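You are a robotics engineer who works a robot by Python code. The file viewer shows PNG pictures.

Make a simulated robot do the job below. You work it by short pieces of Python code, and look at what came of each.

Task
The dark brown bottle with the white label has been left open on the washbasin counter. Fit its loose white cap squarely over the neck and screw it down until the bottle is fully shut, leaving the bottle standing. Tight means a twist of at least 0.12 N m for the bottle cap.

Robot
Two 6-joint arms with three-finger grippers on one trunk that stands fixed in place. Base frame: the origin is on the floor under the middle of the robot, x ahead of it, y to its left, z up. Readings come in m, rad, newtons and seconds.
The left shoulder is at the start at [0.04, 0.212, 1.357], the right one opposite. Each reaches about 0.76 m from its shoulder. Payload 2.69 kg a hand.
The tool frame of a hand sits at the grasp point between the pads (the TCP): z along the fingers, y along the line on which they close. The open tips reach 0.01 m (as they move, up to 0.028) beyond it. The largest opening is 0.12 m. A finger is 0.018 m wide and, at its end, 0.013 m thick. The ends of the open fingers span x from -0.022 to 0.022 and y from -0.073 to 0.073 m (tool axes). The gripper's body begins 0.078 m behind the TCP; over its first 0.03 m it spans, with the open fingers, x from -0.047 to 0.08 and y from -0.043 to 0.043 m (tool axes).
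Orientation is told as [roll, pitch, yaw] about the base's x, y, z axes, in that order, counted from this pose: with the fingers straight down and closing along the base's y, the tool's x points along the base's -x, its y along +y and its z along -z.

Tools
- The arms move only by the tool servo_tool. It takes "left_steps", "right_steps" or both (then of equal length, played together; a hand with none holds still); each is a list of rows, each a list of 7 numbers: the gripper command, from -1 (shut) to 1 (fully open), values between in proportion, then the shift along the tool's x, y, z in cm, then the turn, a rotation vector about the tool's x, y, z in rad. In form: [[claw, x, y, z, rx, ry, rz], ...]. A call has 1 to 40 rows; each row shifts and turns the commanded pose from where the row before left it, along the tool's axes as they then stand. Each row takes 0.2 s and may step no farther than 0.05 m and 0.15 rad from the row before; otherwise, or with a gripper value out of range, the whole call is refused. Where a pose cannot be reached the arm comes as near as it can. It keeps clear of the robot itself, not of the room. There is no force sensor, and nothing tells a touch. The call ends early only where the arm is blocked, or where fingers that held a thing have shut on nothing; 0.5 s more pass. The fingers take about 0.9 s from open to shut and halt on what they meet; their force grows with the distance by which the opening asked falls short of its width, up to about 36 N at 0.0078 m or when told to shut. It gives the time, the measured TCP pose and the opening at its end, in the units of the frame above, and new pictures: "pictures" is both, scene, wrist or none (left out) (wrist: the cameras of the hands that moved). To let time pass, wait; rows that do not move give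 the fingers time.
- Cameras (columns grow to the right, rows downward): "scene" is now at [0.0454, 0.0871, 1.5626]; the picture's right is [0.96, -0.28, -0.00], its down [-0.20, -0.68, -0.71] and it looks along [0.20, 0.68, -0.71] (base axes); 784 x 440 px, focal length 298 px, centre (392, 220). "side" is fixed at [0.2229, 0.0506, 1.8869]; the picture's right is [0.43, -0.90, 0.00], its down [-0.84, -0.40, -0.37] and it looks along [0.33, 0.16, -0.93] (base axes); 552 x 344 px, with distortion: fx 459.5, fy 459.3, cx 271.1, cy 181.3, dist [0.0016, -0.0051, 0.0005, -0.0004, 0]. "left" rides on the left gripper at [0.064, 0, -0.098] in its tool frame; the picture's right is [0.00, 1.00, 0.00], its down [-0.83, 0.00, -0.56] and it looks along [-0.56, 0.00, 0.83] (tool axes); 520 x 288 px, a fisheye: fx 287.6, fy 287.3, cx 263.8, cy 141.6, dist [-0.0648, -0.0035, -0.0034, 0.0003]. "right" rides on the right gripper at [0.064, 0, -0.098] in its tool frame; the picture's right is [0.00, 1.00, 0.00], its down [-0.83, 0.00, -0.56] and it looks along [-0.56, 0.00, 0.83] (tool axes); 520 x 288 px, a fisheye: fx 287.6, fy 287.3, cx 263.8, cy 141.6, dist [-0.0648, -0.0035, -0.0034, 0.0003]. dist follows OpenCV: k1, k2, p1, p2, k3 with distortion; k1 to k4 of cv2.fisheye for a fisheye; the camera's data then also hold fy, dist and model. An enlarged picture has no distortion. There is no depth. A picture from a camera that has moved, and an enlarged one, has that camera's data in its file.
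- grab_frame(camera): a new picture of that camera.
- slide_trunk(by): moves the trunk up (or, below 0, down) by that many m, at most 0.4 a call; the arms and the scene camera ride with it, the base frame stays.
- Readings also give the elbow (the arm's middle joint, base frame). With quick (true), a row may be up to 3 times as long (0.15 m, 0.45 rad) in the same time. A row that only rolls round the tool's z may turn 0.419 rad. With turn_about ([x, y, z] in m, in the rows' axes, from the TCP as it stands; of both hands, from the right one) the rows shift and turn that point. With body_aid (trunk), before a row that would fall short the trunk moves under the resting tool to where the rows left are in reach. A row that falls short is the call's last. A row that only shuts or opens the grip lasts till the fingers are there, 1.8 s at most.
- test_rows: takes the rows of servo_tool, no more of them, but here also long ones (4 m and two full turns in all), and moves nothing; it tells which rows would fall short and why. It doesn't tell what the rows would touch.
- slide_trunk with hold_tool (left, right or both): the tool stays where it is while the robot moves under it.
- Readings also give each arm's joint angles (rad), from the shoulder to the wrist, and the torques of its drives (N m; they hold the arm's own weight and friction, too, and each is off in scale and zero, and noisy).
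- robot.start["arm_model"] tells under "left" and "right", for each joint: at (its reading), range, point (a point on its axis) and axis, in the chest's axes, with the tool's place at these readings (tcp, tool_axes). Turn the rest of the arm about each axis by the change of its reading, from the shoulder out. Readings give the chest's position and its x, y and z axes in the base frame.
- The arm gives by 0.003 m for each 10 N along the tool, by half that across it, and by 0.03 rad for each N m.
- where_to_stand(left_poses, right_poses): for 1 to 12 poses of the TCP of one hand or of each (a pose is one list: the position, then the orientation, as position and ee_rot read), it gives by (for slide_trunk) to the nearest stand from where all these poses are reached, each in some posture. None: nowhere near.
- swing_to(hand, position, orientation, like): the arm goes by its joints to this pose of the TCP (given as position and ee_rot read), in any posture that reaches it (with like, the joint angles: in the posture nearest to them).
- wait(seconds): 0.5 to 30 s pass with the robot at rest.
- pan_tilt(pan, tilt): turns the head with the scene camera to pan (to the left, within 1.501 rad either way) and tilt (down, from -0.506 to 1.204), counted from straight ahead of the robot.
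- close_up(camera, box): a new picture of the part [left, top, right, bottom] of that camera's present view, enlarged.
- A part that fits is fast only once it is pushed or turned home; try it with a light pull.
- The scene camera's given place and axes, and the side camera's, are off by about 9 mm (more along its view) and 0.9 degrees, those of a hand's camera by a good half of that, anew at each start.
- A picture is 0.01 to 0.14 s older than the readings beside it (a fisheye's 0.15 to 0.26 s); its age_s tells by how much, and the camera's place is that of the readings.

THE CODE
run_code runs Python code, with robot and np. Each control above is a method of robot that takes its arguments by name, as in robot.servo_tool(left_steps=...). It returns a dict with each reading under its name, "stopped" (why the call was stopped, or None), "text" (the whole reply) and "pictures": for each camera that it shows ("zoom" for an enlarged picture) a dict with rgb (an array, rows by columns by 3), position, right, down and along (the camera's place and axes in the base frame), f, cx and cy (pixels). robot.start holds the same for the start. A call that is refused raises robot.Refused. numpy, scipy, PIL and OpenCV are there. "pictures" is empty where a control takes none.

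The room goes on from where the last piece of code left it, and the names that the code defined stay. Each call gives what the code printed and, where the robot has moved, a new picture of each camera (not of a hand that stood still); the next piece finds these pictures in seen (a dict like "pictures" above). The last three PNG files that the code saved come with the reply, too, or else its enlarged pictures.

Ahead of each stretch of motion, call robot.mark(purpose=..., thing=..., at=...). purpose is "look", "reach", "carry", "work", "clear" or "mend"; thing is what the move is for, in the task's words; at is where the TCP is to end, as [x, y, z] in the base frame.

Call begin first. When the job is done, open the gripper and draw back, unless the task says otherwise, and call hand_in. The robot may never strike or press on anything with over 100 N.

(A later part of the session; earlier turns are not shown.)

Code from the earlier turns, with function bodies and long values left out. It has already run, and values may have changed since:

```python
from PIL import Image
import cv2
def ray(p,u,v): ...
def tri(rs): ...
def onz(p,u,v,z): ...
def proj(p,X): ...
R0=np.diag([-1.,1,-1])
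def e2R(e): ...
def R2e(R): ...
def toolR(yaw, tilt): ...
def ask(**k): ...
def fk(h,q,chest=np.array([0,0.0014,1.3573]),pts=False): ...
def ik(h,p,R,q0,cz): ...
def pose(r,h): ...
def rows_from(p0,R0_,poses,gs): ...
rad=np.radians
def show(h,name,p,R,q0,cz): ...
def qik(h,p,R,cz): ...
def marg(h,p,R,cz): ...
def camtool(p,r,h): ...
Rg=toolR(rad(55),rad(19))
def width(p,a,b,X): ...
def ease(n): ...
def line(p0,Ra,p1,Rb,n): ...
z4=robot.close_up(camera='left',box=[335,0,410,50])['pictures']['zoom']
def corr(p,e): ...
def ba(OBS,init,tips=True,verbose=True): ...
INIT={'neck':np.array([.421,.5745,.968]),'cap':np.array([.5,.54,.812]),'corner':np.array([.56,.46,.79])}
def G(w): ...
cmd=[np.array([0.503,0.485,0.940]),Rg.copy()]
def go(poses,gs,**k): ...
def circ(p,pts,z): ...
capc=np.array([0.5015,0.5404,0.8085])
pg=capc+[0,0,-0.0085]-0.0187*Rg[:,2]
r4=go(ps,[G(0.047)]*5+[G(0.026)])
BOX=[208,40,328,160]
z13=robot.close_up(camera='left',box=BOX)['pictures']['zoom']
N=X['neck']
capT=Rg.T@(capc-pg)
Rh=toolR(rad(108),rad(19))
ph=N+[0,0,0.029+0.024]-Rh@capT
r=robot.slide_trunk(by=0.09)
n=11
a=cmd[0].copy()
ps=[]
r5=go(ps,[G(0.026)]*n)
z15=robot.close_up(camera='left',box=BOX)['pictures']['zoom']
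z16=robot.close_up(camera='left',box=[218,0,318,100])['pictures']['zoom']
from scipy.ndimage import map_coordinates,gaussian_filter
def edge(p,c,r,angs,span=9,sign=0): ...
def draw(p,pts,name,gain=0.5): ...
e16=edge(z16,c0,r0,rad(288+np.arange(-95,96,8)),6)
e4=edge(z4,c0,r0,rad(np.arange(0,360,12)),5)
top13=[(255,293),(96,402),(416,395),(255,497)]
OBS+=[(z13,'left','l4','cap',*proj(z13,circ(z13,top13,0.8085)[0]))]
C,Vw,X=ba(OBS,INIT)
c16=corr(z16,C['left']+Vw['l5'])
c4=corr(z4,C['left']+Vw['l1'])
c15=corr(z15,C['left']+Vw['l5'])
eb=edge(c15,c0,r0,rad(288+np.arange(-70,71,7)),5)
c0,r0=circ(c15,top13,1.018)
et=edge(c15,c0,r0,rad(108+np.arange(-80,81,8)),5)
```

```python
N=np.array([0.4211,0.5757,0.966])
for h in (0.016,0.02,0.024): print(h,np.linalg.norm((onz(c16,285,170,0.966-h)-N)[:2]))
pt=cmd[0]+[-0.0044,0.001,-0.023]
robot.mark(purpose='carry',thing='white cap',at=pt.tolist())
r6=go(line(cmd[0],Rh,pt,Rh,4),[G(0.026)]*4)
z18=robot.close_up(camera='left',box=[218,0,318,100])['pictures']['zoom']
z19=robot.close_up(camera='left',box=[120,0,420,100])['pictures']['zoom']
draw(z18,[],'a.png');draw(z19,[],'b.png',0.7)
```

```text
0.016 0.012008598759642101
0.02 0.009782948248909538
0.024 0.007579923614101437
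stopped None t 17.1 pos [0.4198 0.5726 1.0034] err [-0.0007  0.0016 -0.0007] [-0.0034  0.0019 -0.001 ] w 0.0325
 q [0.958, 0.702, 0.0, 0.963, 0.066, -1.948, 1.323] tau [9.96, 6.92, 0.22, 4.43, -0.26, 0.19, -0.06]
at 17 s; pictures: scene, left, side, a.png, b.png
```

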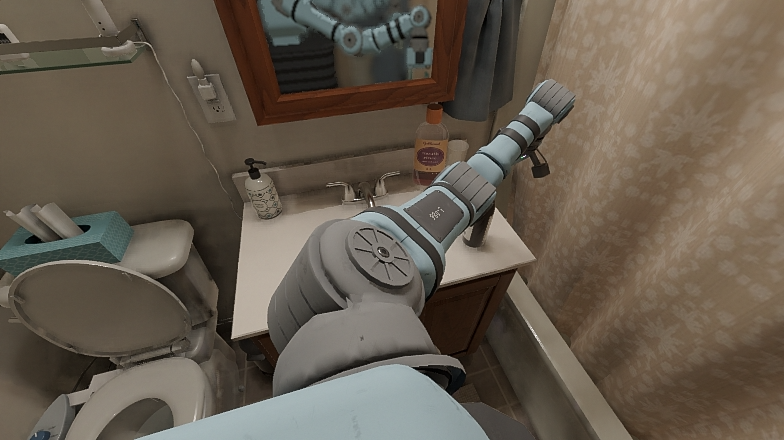

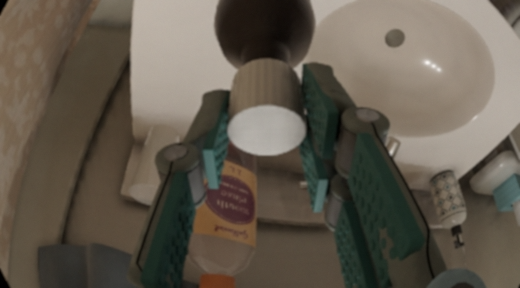

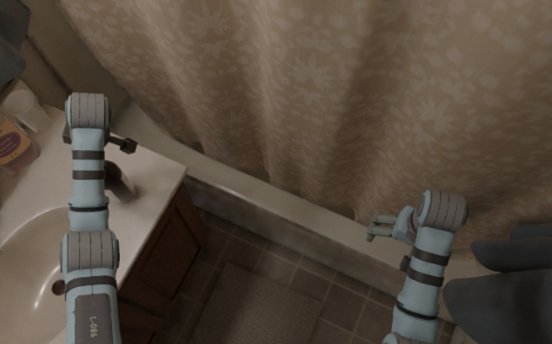

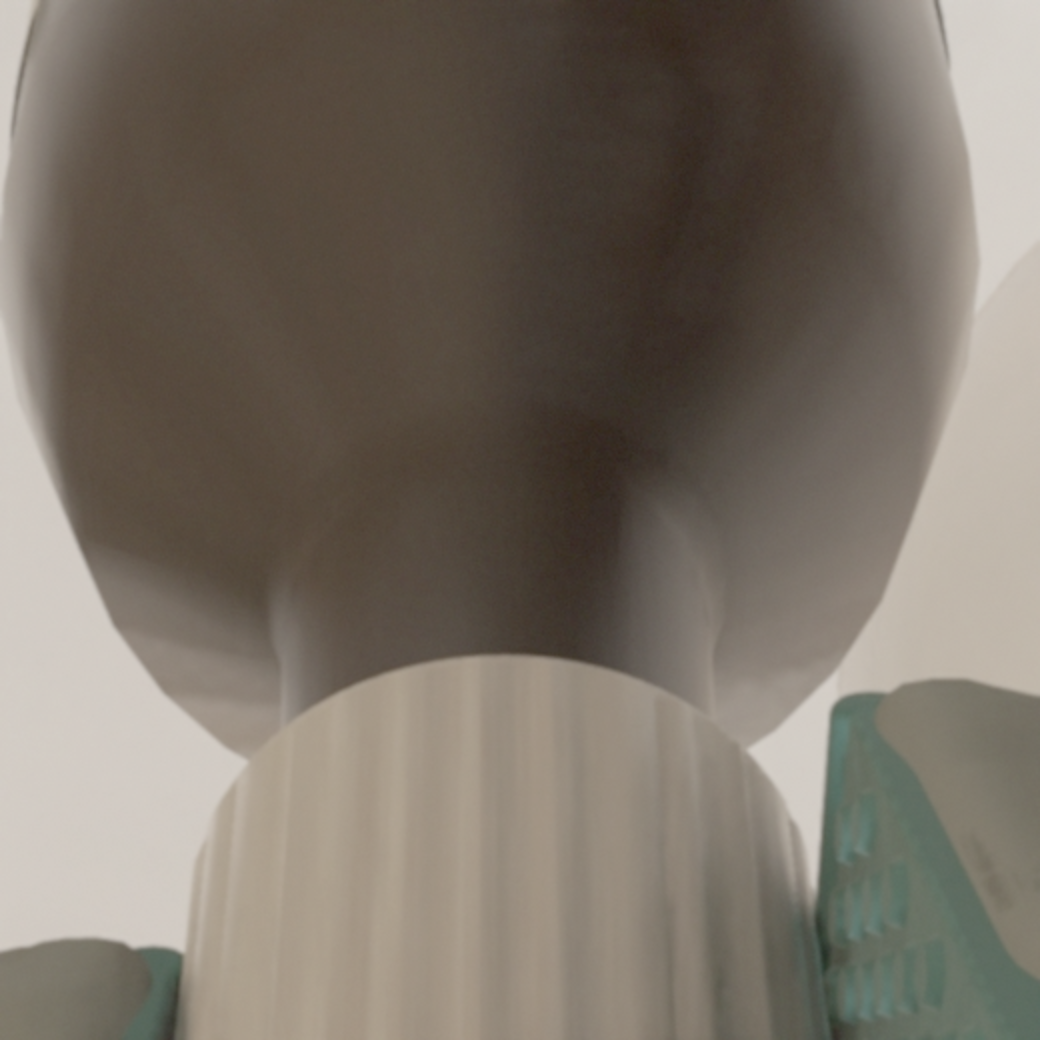

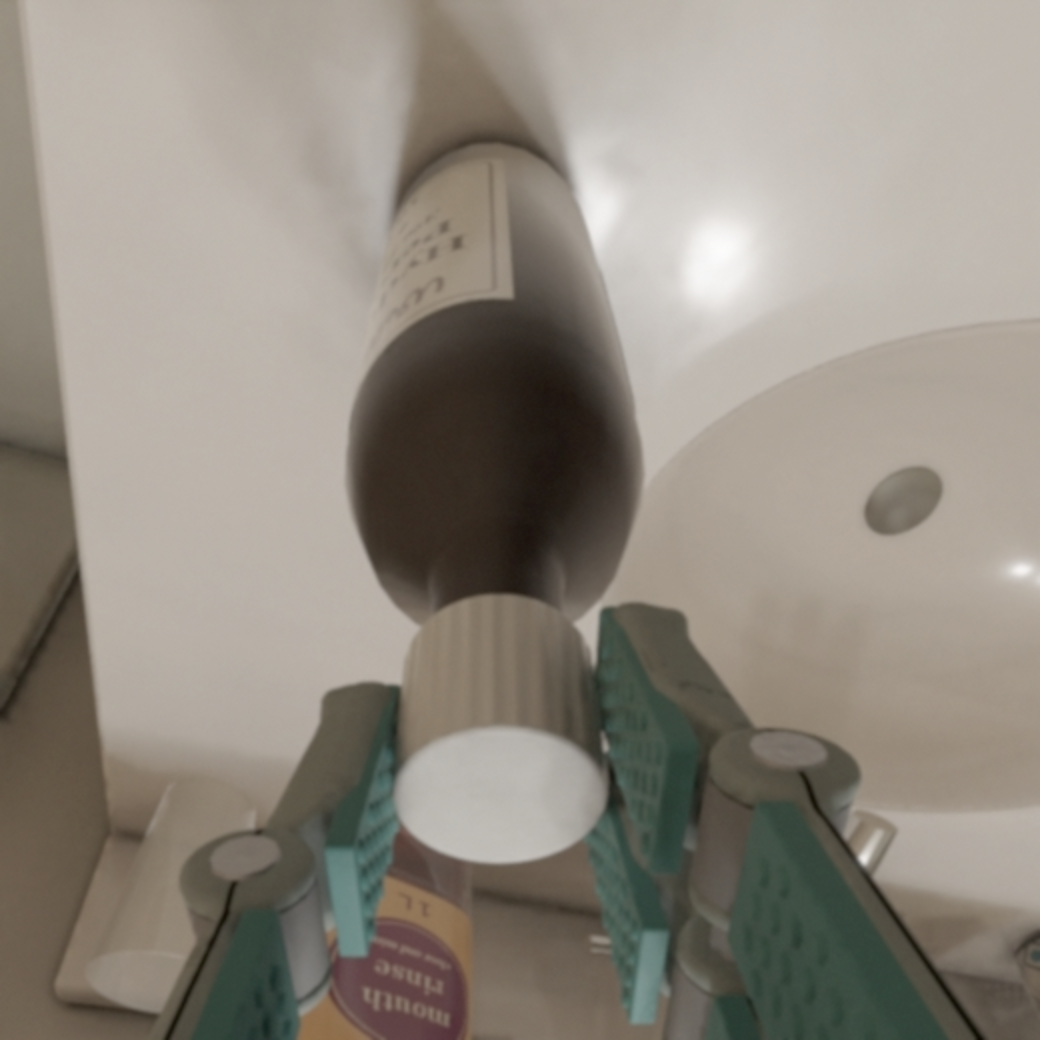

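```python
def jz(q,ptool=capT):
    q=np.array(q,float);t,R=fk('left',q);o=[]
    for i in range(7):
        d=q.copy();d[i]+=1e-4;t2,R2=fk('left',d);o.append(((t2+R2@ptool)-(t+R@ptool))/1e-4)
    return np.array(o).T
print(jz(r6['left_joint angles']))
pt=cmd[0]+[0.0002,0,-0.011]
robot.mark(purpose='carry',thing='white cap',at=pt.tolist())
r7=go(line(cmd[0],Rh,pt,Rh,3),[G(0.026)]*3)
z20=robot.close_up(camera='left',box=[218,0,318,100])['pictures']['zoom']
draw(z20,[],'a.png')
```

```text
[[ 0.2461 -0.2995  0.      0.1726  0.1114  0.1967 -0.0026]
 [-0.0001  0.4506  0.      0.0076 -0.1702  0.1197 -0.0009]
 [ 0.3778  0.2106  0.      0.2299 -0.0703  0.0187 -0.    ]]
stopped None t 18.0 pos [0.4199 0.5718 0.9928] err [-0.0008  0.0008 -0.0003] [-0.0024  0.0022 -0.003 ] w 0.0325
 q [0.937, 0.7, 0.0, 0.953, 0.077, -1.922, 1.333] tau [9.58, 7.02, 0.05, 4.68, -0.27, 0.18, -0.09]
at 18 s; pictures: scene, left, side, a.png
```

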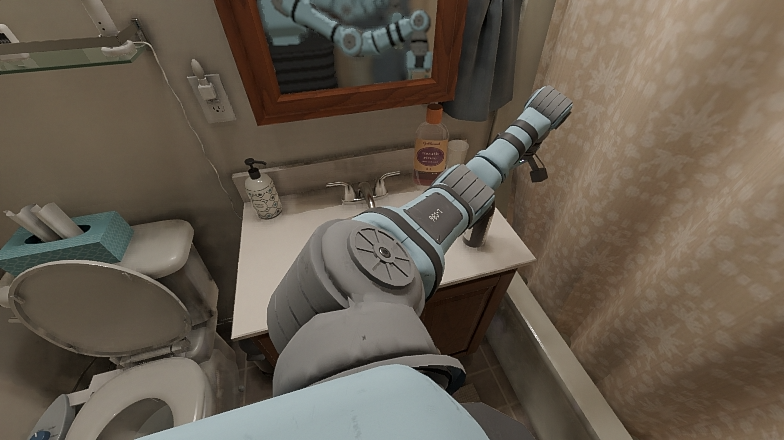

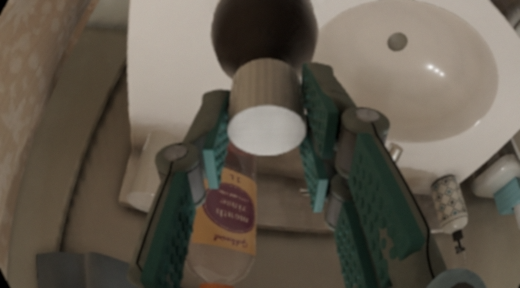

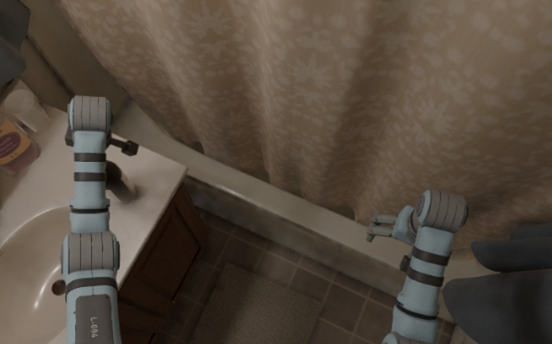

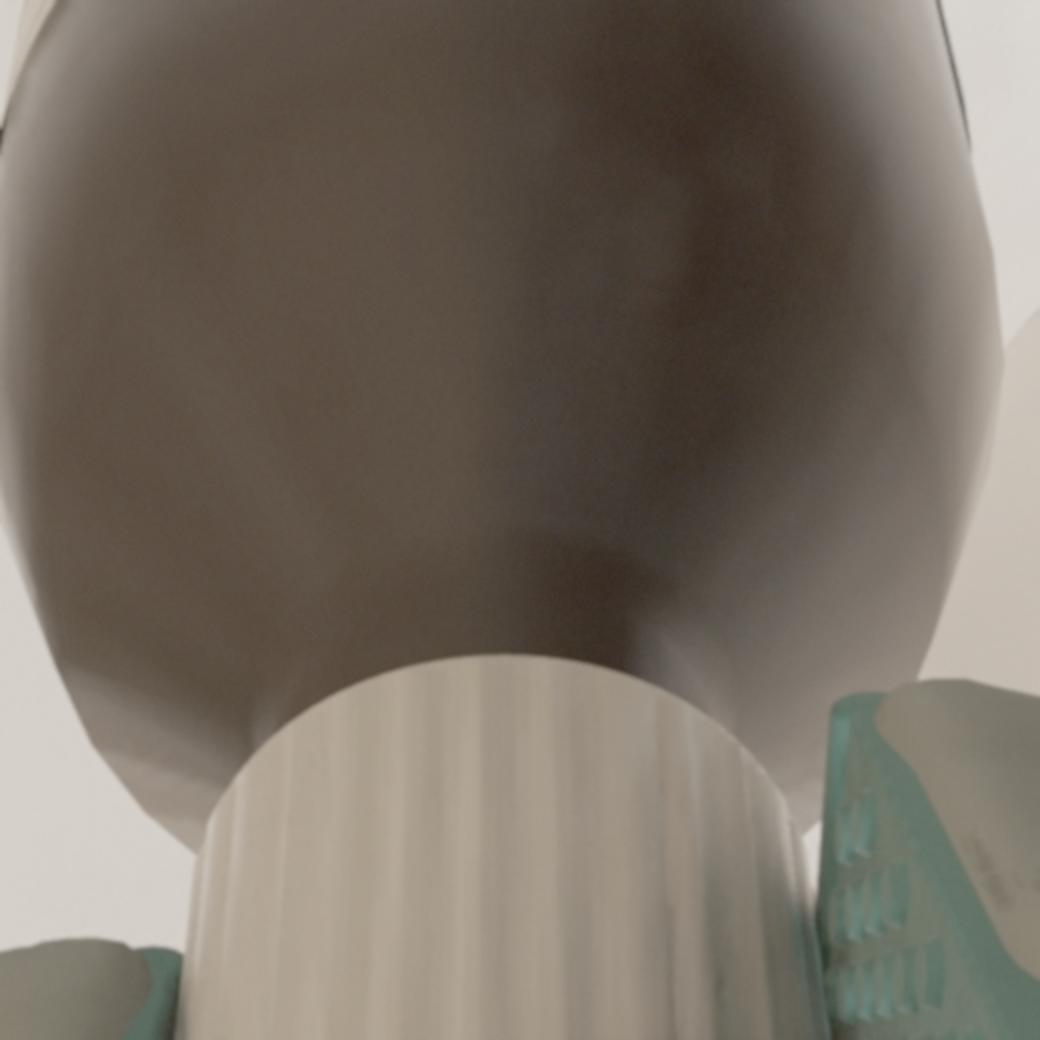

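```python
pt=cmd[0]+[0,0,-0.004]
robot.mark(purpose='carry',thing='white cap',at=pt.tolist())
r8=go(line(cmd[0],Rh,pt,Rh,2),[G(0.026)]*2)
z21=robot.close_up(camera='left',box=[218,0,318,100])['pictures']['zoom']
draw(z21,[],'a.png')
```

```text
stopped None t 18.7 pos [0.42   0.572  0.9899] err [-0.0007  0.001   0.0008] [ 0.0013  0.0004 -0.002 ] w 0.0325
 q [0.935, 0.696, 0.0, 0.948, 0.075, -1.913, 1.337] tau [8.3, 6.35, -0.2, 3.59, -0.27, 0.26, -0.09]
at 19 s; pictures: scene, side, a.png
```

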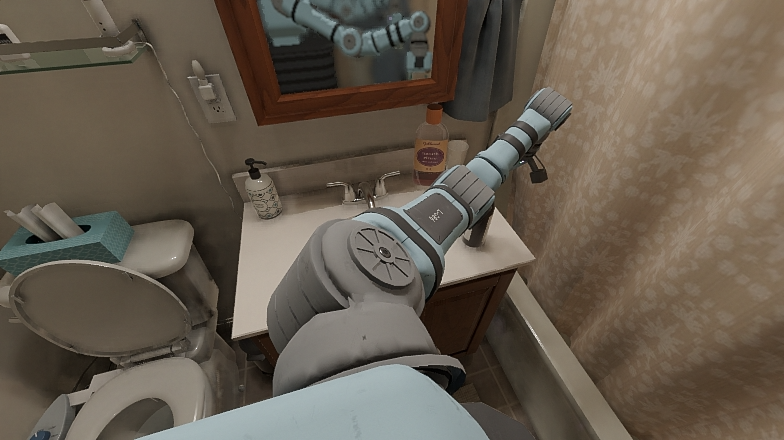

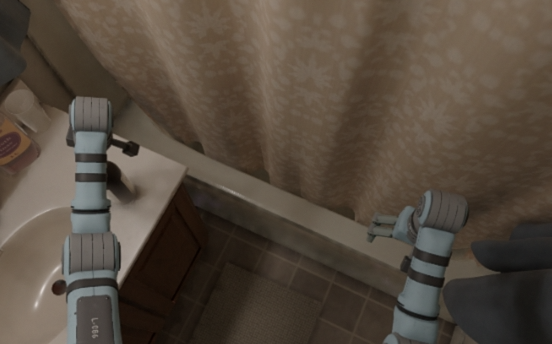

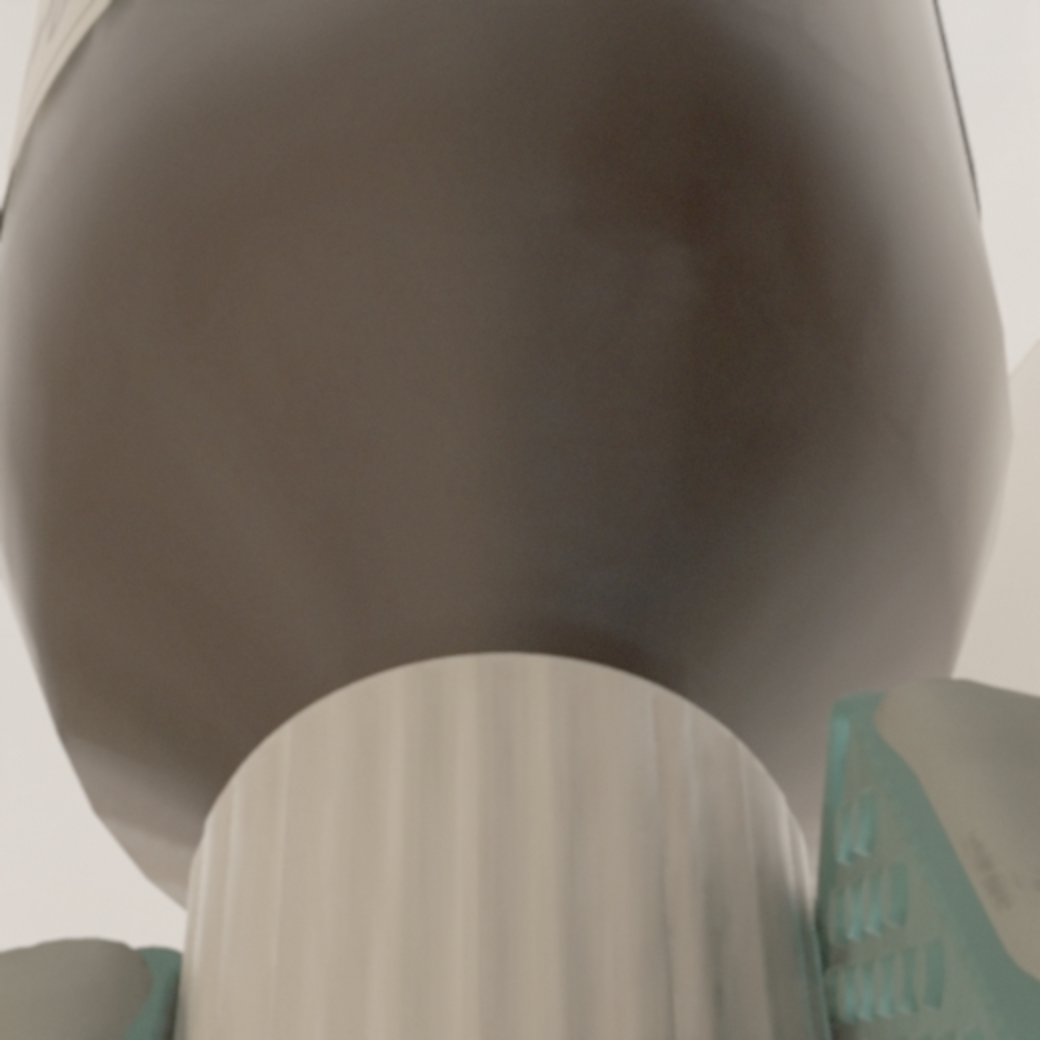

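```python
ct=corr(camtool(z15,r5,'left'),C['left'])
M5=np.array([c15['right'],c15['down'],c15['along']]).T;Mt=np.array([ct['right'],ct['down'],ct['along']]).T
toT=lambda Xw: ct['position']+Mt@np.linalg.solve(M5,np.array(Xw)-c15['position'])
tT,bT=toT([0.4254,0.575,1.02]),toT([0.4255,0.5745,0.991]);print(tT,bT,capT)
piv=0.5*(tT+bT);piv[1]=0
ax=cmd[0]+cmd[1]@piv;print('axis',ax)
SB=[445,190,525,270]
lab0=robot.close_up(camera='scene',box=SB)['pictures']['zoom']
lab0s=robot.close_up(camera='side',box=[80,140,150,210])['pictures']['zoom']
n=20;ps=[]
for s in ease(n):
    R=toolR(rad(108-133*s),rad(19));ps.append((ax+[0,0,-0.0017*s]-R@piv,R))
robot.mark(purpose='work',thing='white cap',at=ps[-1][0].tolist())
r9=go(ps,[G(0.026)]*n)
z22=robot.close_up(camera='left',box=[120,0,420,100])['pictures']['zoom']
z23=robot.close_up(camera='left',box=[218,0,318,100])['pictures']['zoom']
lab1=robot.close_up(camera='scene',box=SB)['pictures']['zoom']
lab1s=robot.close_up(camera='side',box=[80,140,150,210])['pictures']['zoom']
def pair(a,b,c,d,name):
    top=np.hstack([a['rgb'],b['rgb']]);bot=np.hstack([c['rgb'],d['rgb']]);bot=cv2.resize(bot,(top.shape[1],int(bot.shape[0]*top.shape[1]/bot.shape[1])))
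    Image.fromarray((255*(np.vstack([top,bot])/255.)**0.7).astype(np.uint8)).save(name)
draw(z22,[],'a.png',0.7);draw(z23,[],'b.png');pair(lab0,lab1,lab0s,lab1s,'c.png')
```

```text
[-0.0014 -0.      0.0079] [ 0.0084 -0.      0.0351] [-0.0028  0.      0.0107]
axis [0.4195 0.5745 0.9676]
stopped None t 23.1 pos [0.4155 0.5759 0.9898] err [-0.0007 -0.0002  0.0024] [-0.0053 -0.0024  0.003 ] w 0.0322
 q [0.761, 1.016, 0.0, 0.885, 0.988, -1.688, -0.972] tau [5.88, 9.74, -0.03, 3.25, -0.07, 0.52, -0.05]
at 23 s; pictures: scene, left, side, a.png, b.png, c.png
```

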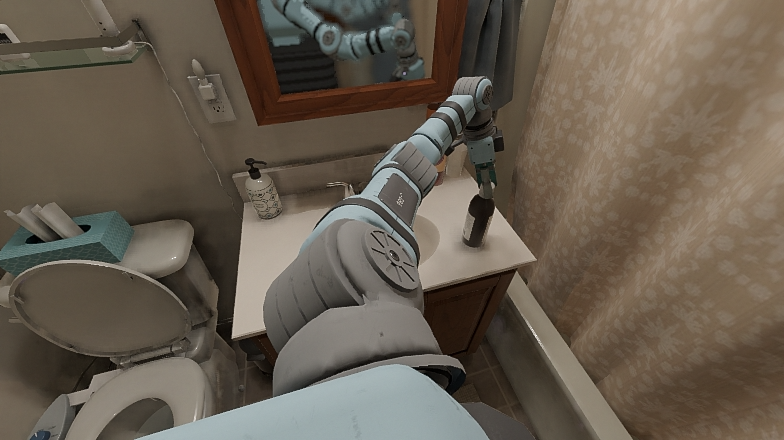

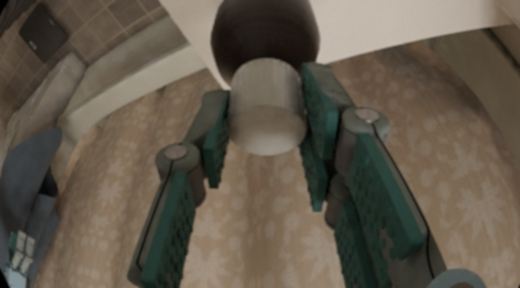

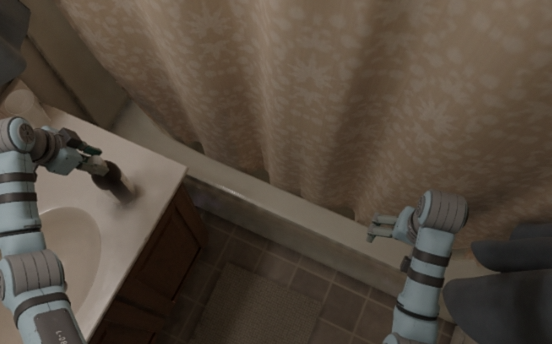

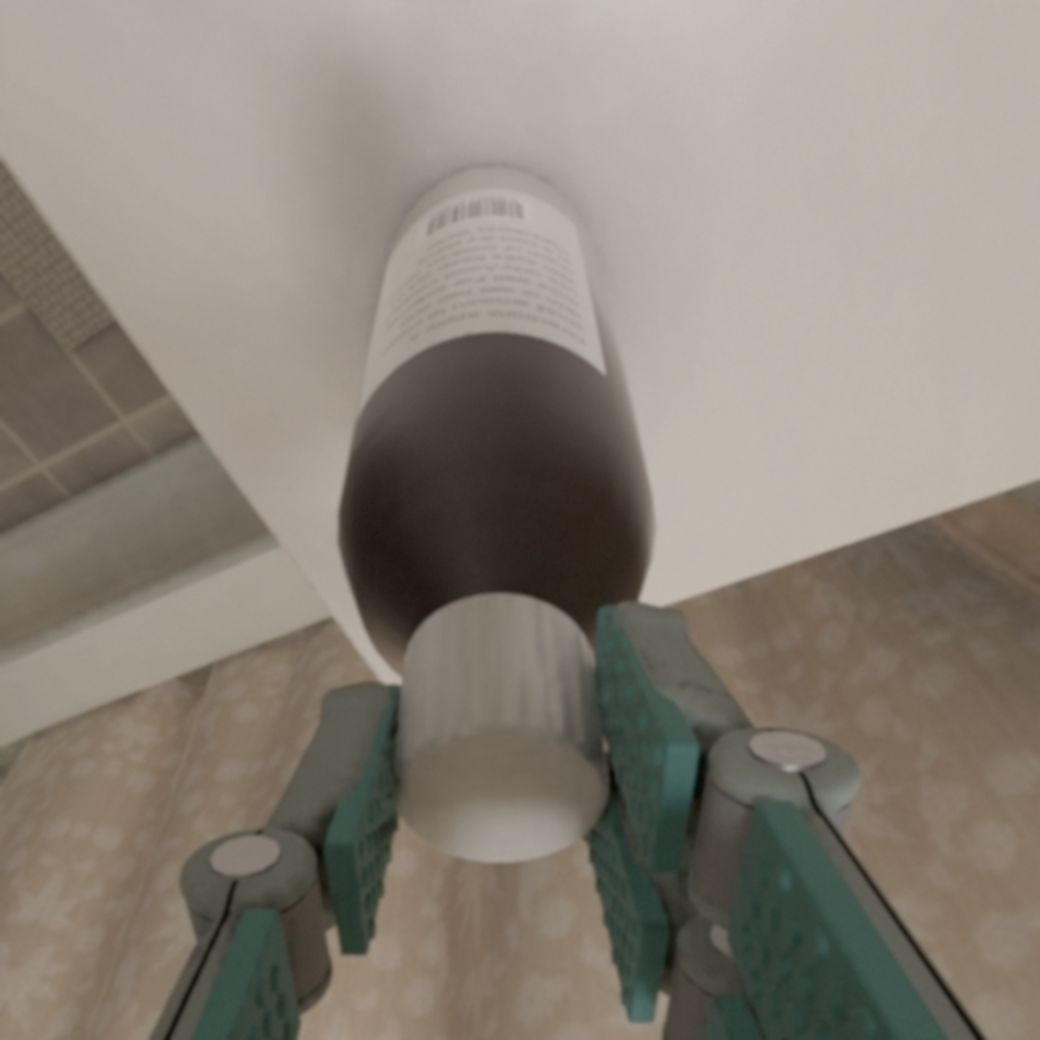

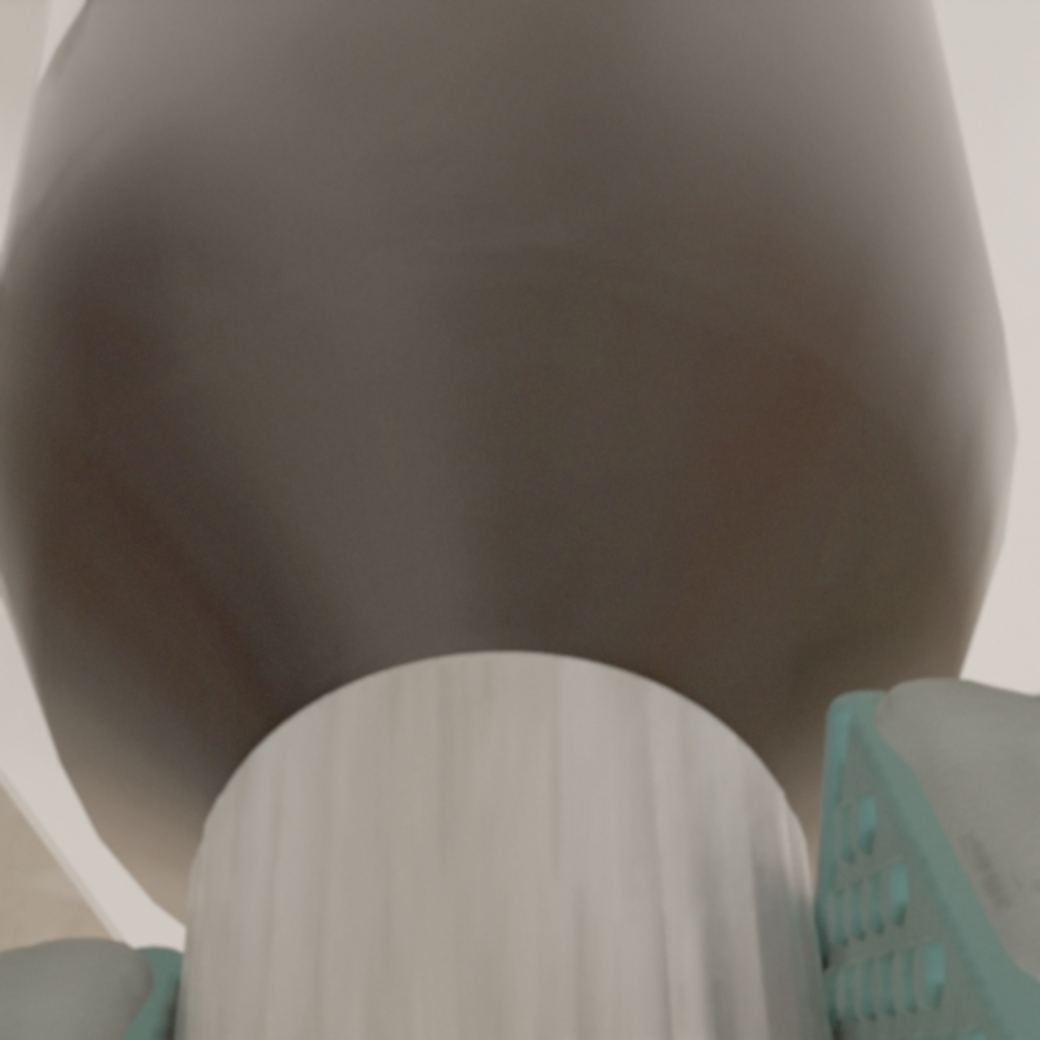

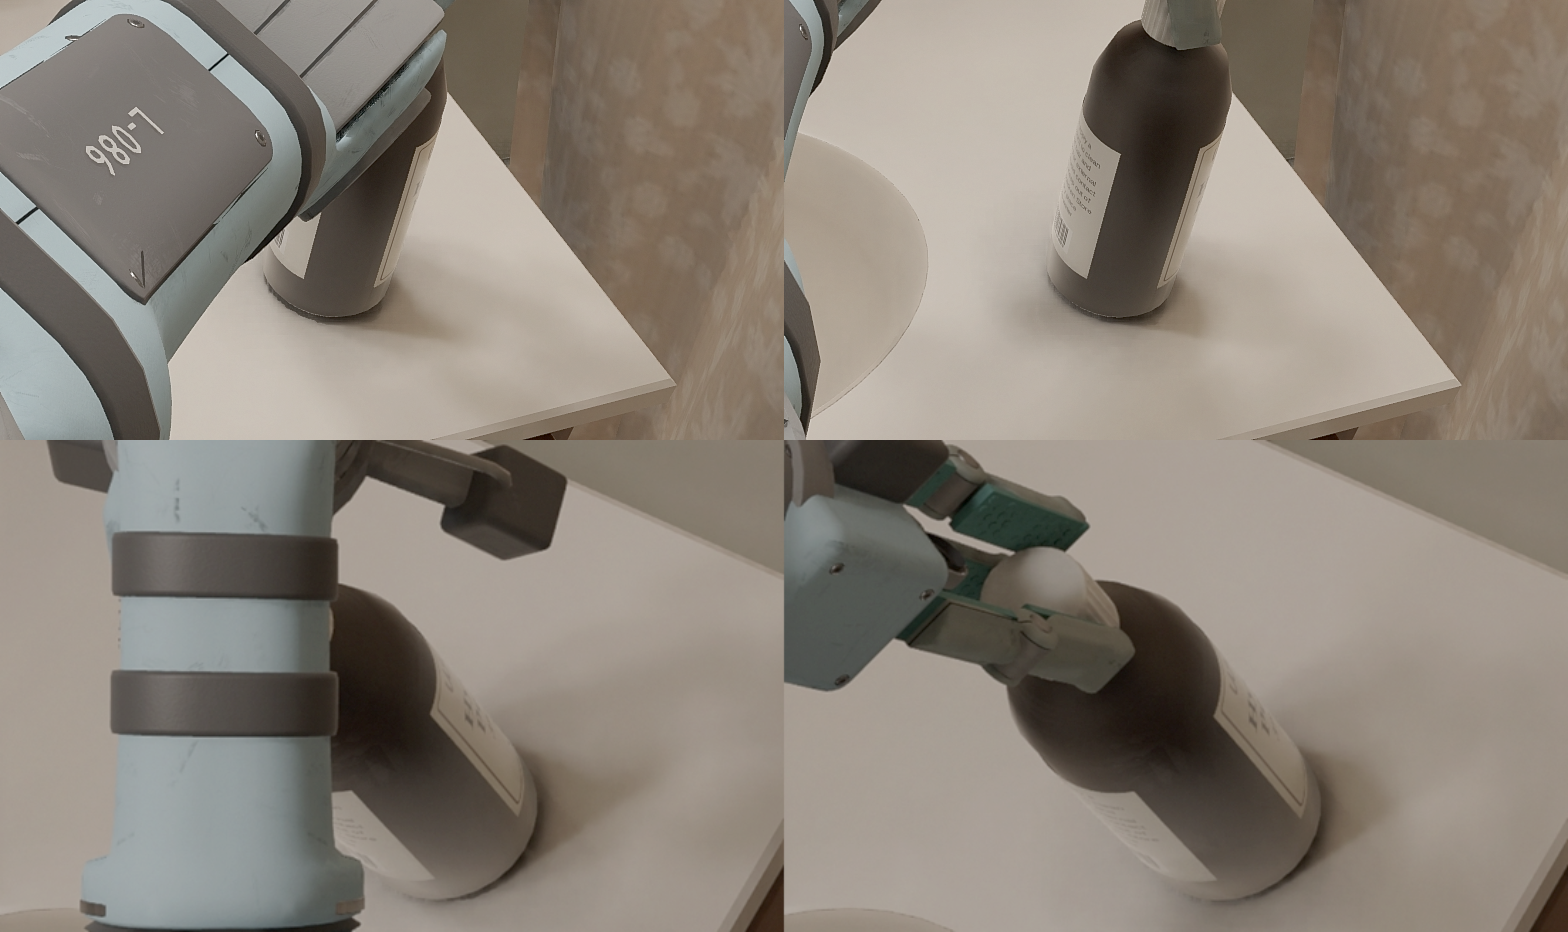

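```python
pv=np.array([0.4197,0.5748,0.9885])
a=cmd[0].copy();ps=[(a+[0,0,0.001],cmd[1]),(a+[0,0,0.002],cmd[1]),(a+[0,0,0.0025],cmd[1])]
a=ps[-1][0];yaw=-25
for s,dy in zip(ease(5),[3,6,7,7,7.5]):
    yaw+=dy;ps.append((a+(pv-a)*s,toolR(rad(yaw),rad(19*(1-s)))))
rest=190-yaw;w=np.array([13,19,22,23,23,23,22,19,14,7.]);w*=rest/w.sum()
for dy in w:
    yaw+=dy;ps.append((pv,toolR(rad(yaw),0)))
q=np.array(r9['left_joint angles'])
for p,R in ps: q,e=ik('left',p,R,q,1.2415)
print(q,e)
_rf=rows_from
def rows_from(*a): return [[r[0]]+[0.0 if abs(x)<1e-9 else x for x in r[1:]] for r in _rf(*a)]
robot.mark(purpose='reach',thing='white cap (new grip for the next stroke)',at=pv.tolist())
r10=go(ps,[G(0.05)]*len(ps))
z24=robot.close_up(camera='left',box=BOX)['pictures']['zoom']
z25=robot.close_up(camera='scene',box=[462,165,512,215])['pictures']['zoom']
lab2=robot.close_up(camera='scene',box=SB)['pictures']['zoom']
lab2s=robot.close_up(camera='side',box=[80,140,150,210])['pictures']['zoom']
draw(z24,[],'a.png',0.7);draw(z25,[],'b.png',0.7);pair(lab1,lab2,lab1s,lab2s,'c.png')
```

```text
[ 1.1159  0.7936  0.      0.5897  0.329  -1.8169  2.6589] 1.236726059553848e-11
stopped None t 27.4 pos [0.4202 0.5748 0.989 ] err [0.0005 0.     0.0005] [-0.0023  0.0016 -0.0009] w 0.0506
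 q [1.133, 0.794, 0.0, 0.565, 0.316, -1.806, 2.651] tau [9.61, 5.56, -0.19, 4.28, 0.01, 0.04, -0.02]
at 27 s; pictures: scene, left, side, a.png, b.png, c.png
```

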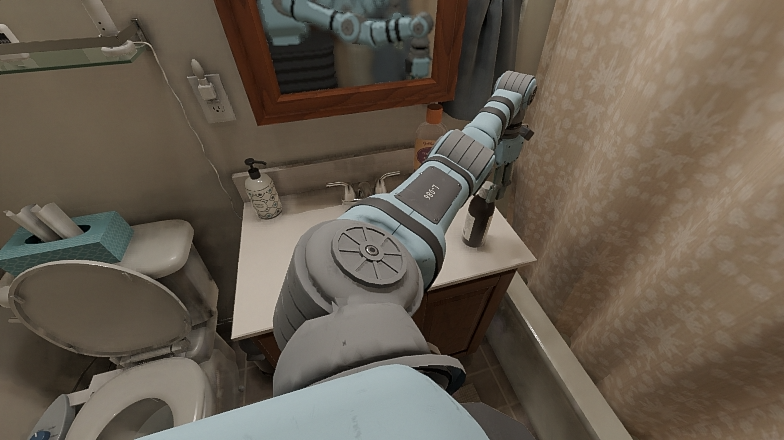

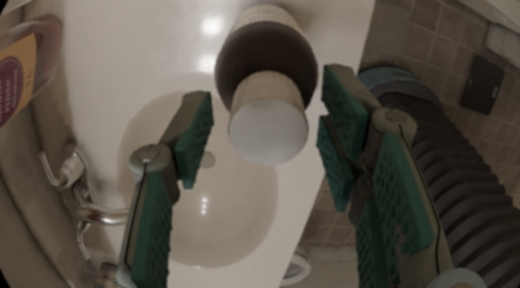

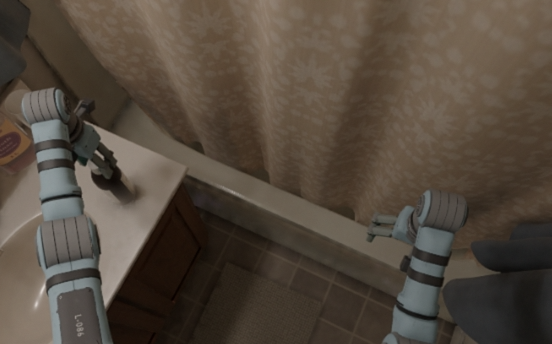

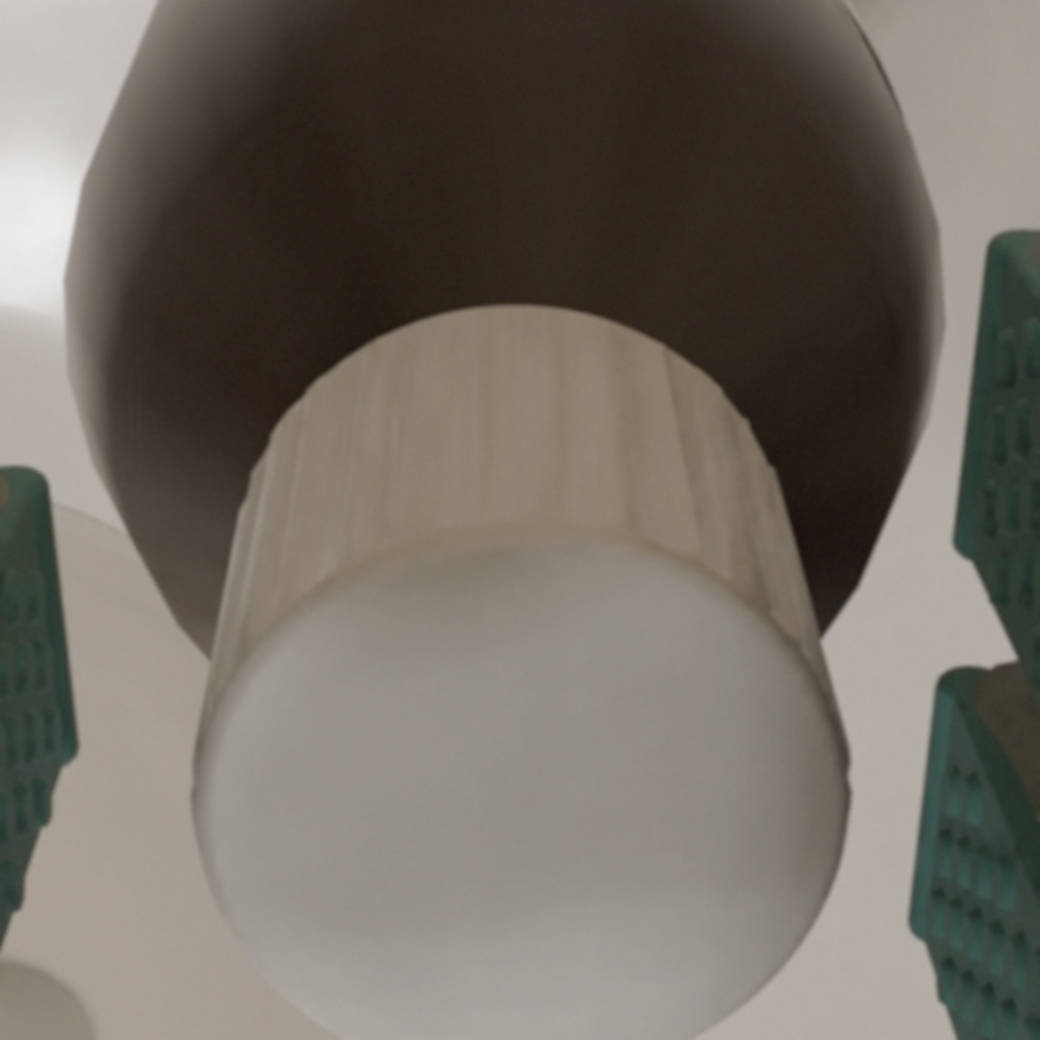

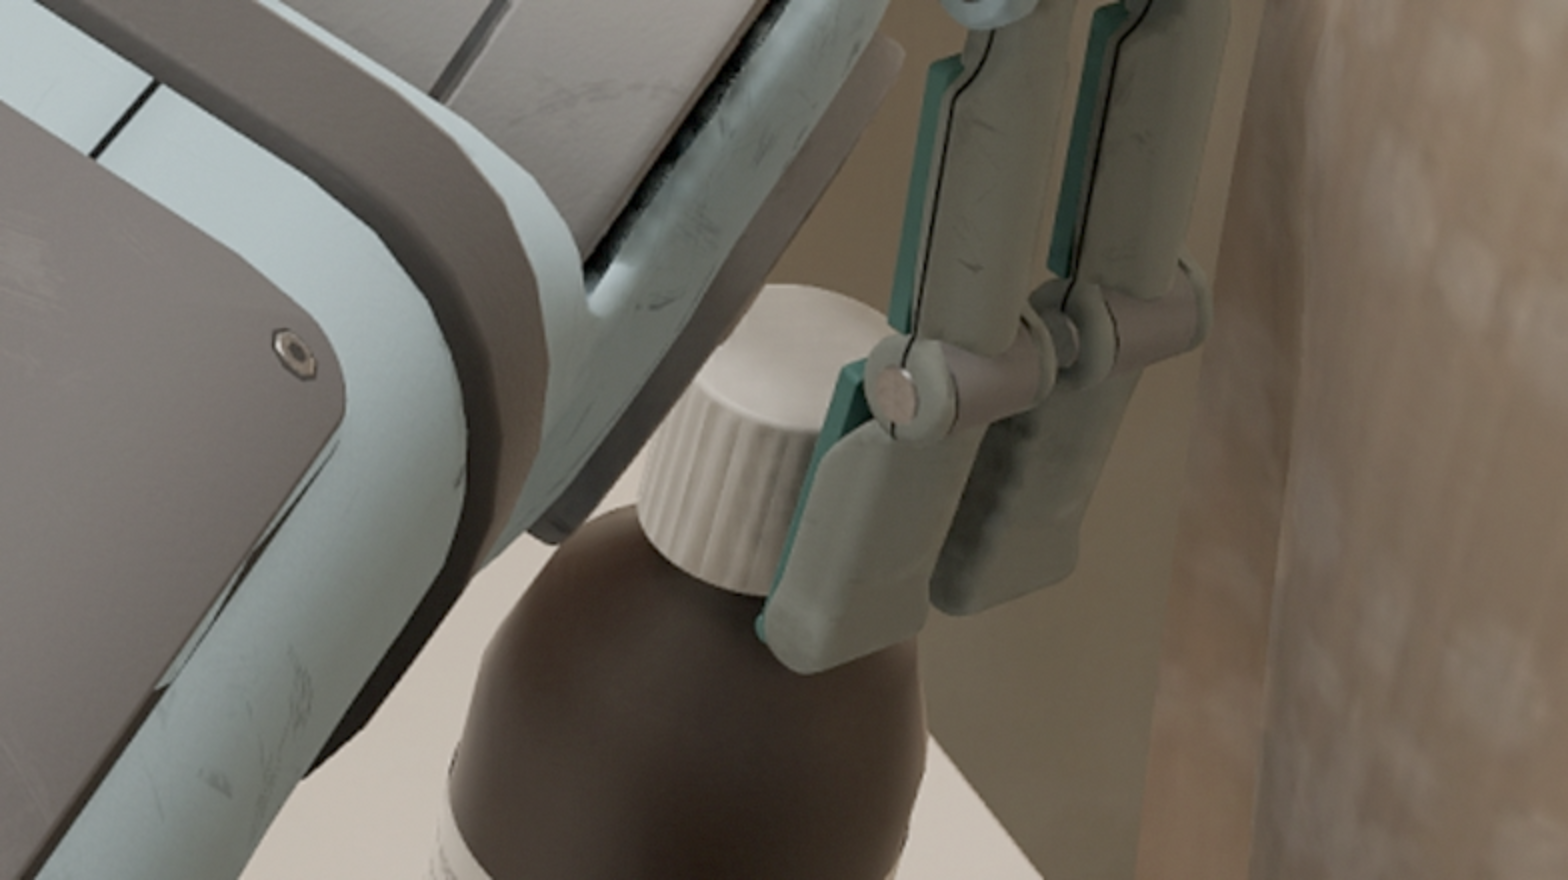

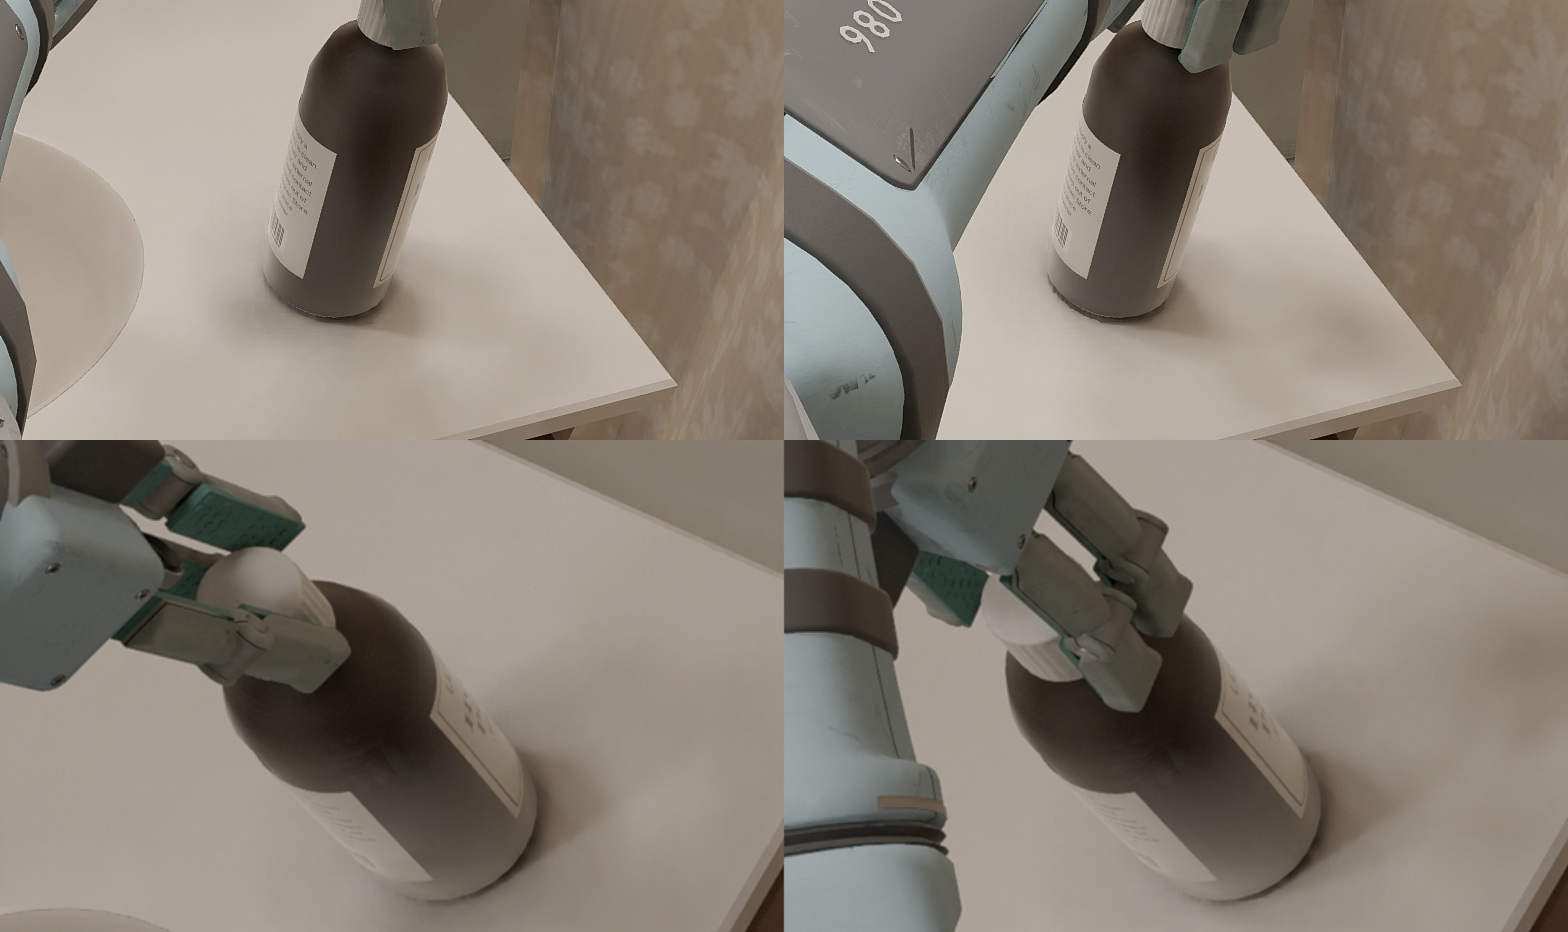

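```python
z26=robot.close_up(camera='left',box=[208,55,328,175])['pictures']['zoom']
c24=corr(camtool(z24,r10,'left'),C['left']);c26=corr(camtool(z26,r10,'left'),C['left'])
c0,r0=circ(c24,[(257,152),(157,191),(360,193),(135,218),(375,211)],0.035)
eb2=edge(c26,c0,r0,rad(np.arange(-60,61,6)),5)
c0,r0=circ(c24,[(96,400),(426,398),(165,518),(348,518)],0.007)
et2=edge(c26,c0,r0,rad(180+np.arange(-85,86,8)),5);draw(z26,eb2+et2,'a.png',0.8)
for z in (0.004,0.006,0.008): print(circ(c26,et2,z),circ(c26,eb2,z+0.029))
```

```text
(array([0.0001, 0.0005, 0.004 ]), np.float64(0.01620084046437411)) (array([0.0001, 0.0005, 0.033 ]), np.float64(0.016529626423480208))
(array([-0.0012,  0.0006,  0.006 ]), np.float64(0.016532046983329073)) (array([-0.0009,  0.0006,  0.035 ]), np.float64(0.016790285982076797))
(array([-0.0024,  0.0006,  0.008 ]), np.float64(0.016863253502284032)) (array([-0.0019,  0.0006,  0.037 ]), np.float64(0.017050945540673393))
at 27 s; pictures: a.png
```

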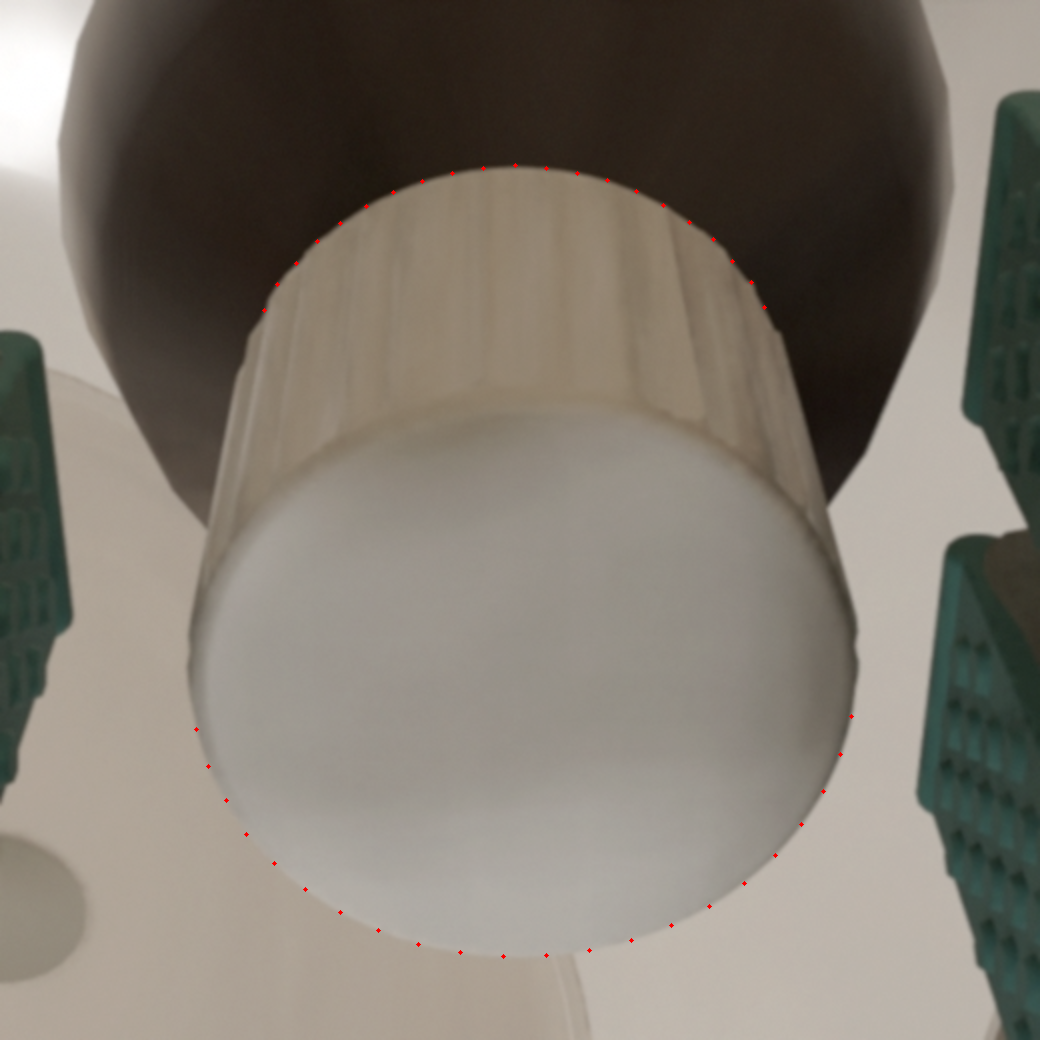

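```python
pv=cmd[0]+cmd[1]@np.array([-0.0002,0.0005,0]);yaw=190.
GW=G(0.025)
def twist(deg,dz,n,pre=[]):
    global yaw
    a=(pre[-1][0] if pre else cmd[0]).copy()
    ps=list(pre)+[(a+[0,0,dz*s],toolR(rad(yaw-deg*s),0)) for s in ease(n)]
    robot.mark(purpose='work',thing='white cap',at=ps[-1][0].tolist())
    r=go(ps,[GW]*len(ps));yaw-=deg;return r
def look():
    return (robot.close_up(camera='scene',box=[445,175,525,255])['pictures']['zoom'],robot.close_up(camera='side',box=[80,140,150,210])['pictures']['zoom'],robot.close_up(camera='left',box=[180,0,355,175])['pictures']['zoom'])
L0=look()
r11=twist(150,-0.0017,10,pre=[(pv,cmd[1])]*3+[(pv+[0,0,-0.002],cmd[1]),(pv+[0,0,-0.004],cmd[1])])
L1=look()
def cmp(A,B):
    pair(A[0],B[0],A[1],B[1],'c.png');Image.fromarray((255*(np.hstack([A[2]['rgb'],B[2]['rgb']])/255.)**0.7).astype(np.uint8)).resize((1560,780),Image.LANCZOS).save('a.png')
cmp(L0,L1)
```

```text
stopped None t 31.3 pos [0.4189 0.5749 0.9871] err [-0.0007  0.0006  0.0043] [ 0.0033 -0.0024  0.0079] w 0.0322
 q [1.122, 0.792, 0.0, 0.569, 0.323, -1.799, 0.04] tau [6.27, 4.19, 0.26, 2.35, 0.06, -0.19, -0.13]
at 31 s; pictures: scene, left, side, c.png, a.png
```

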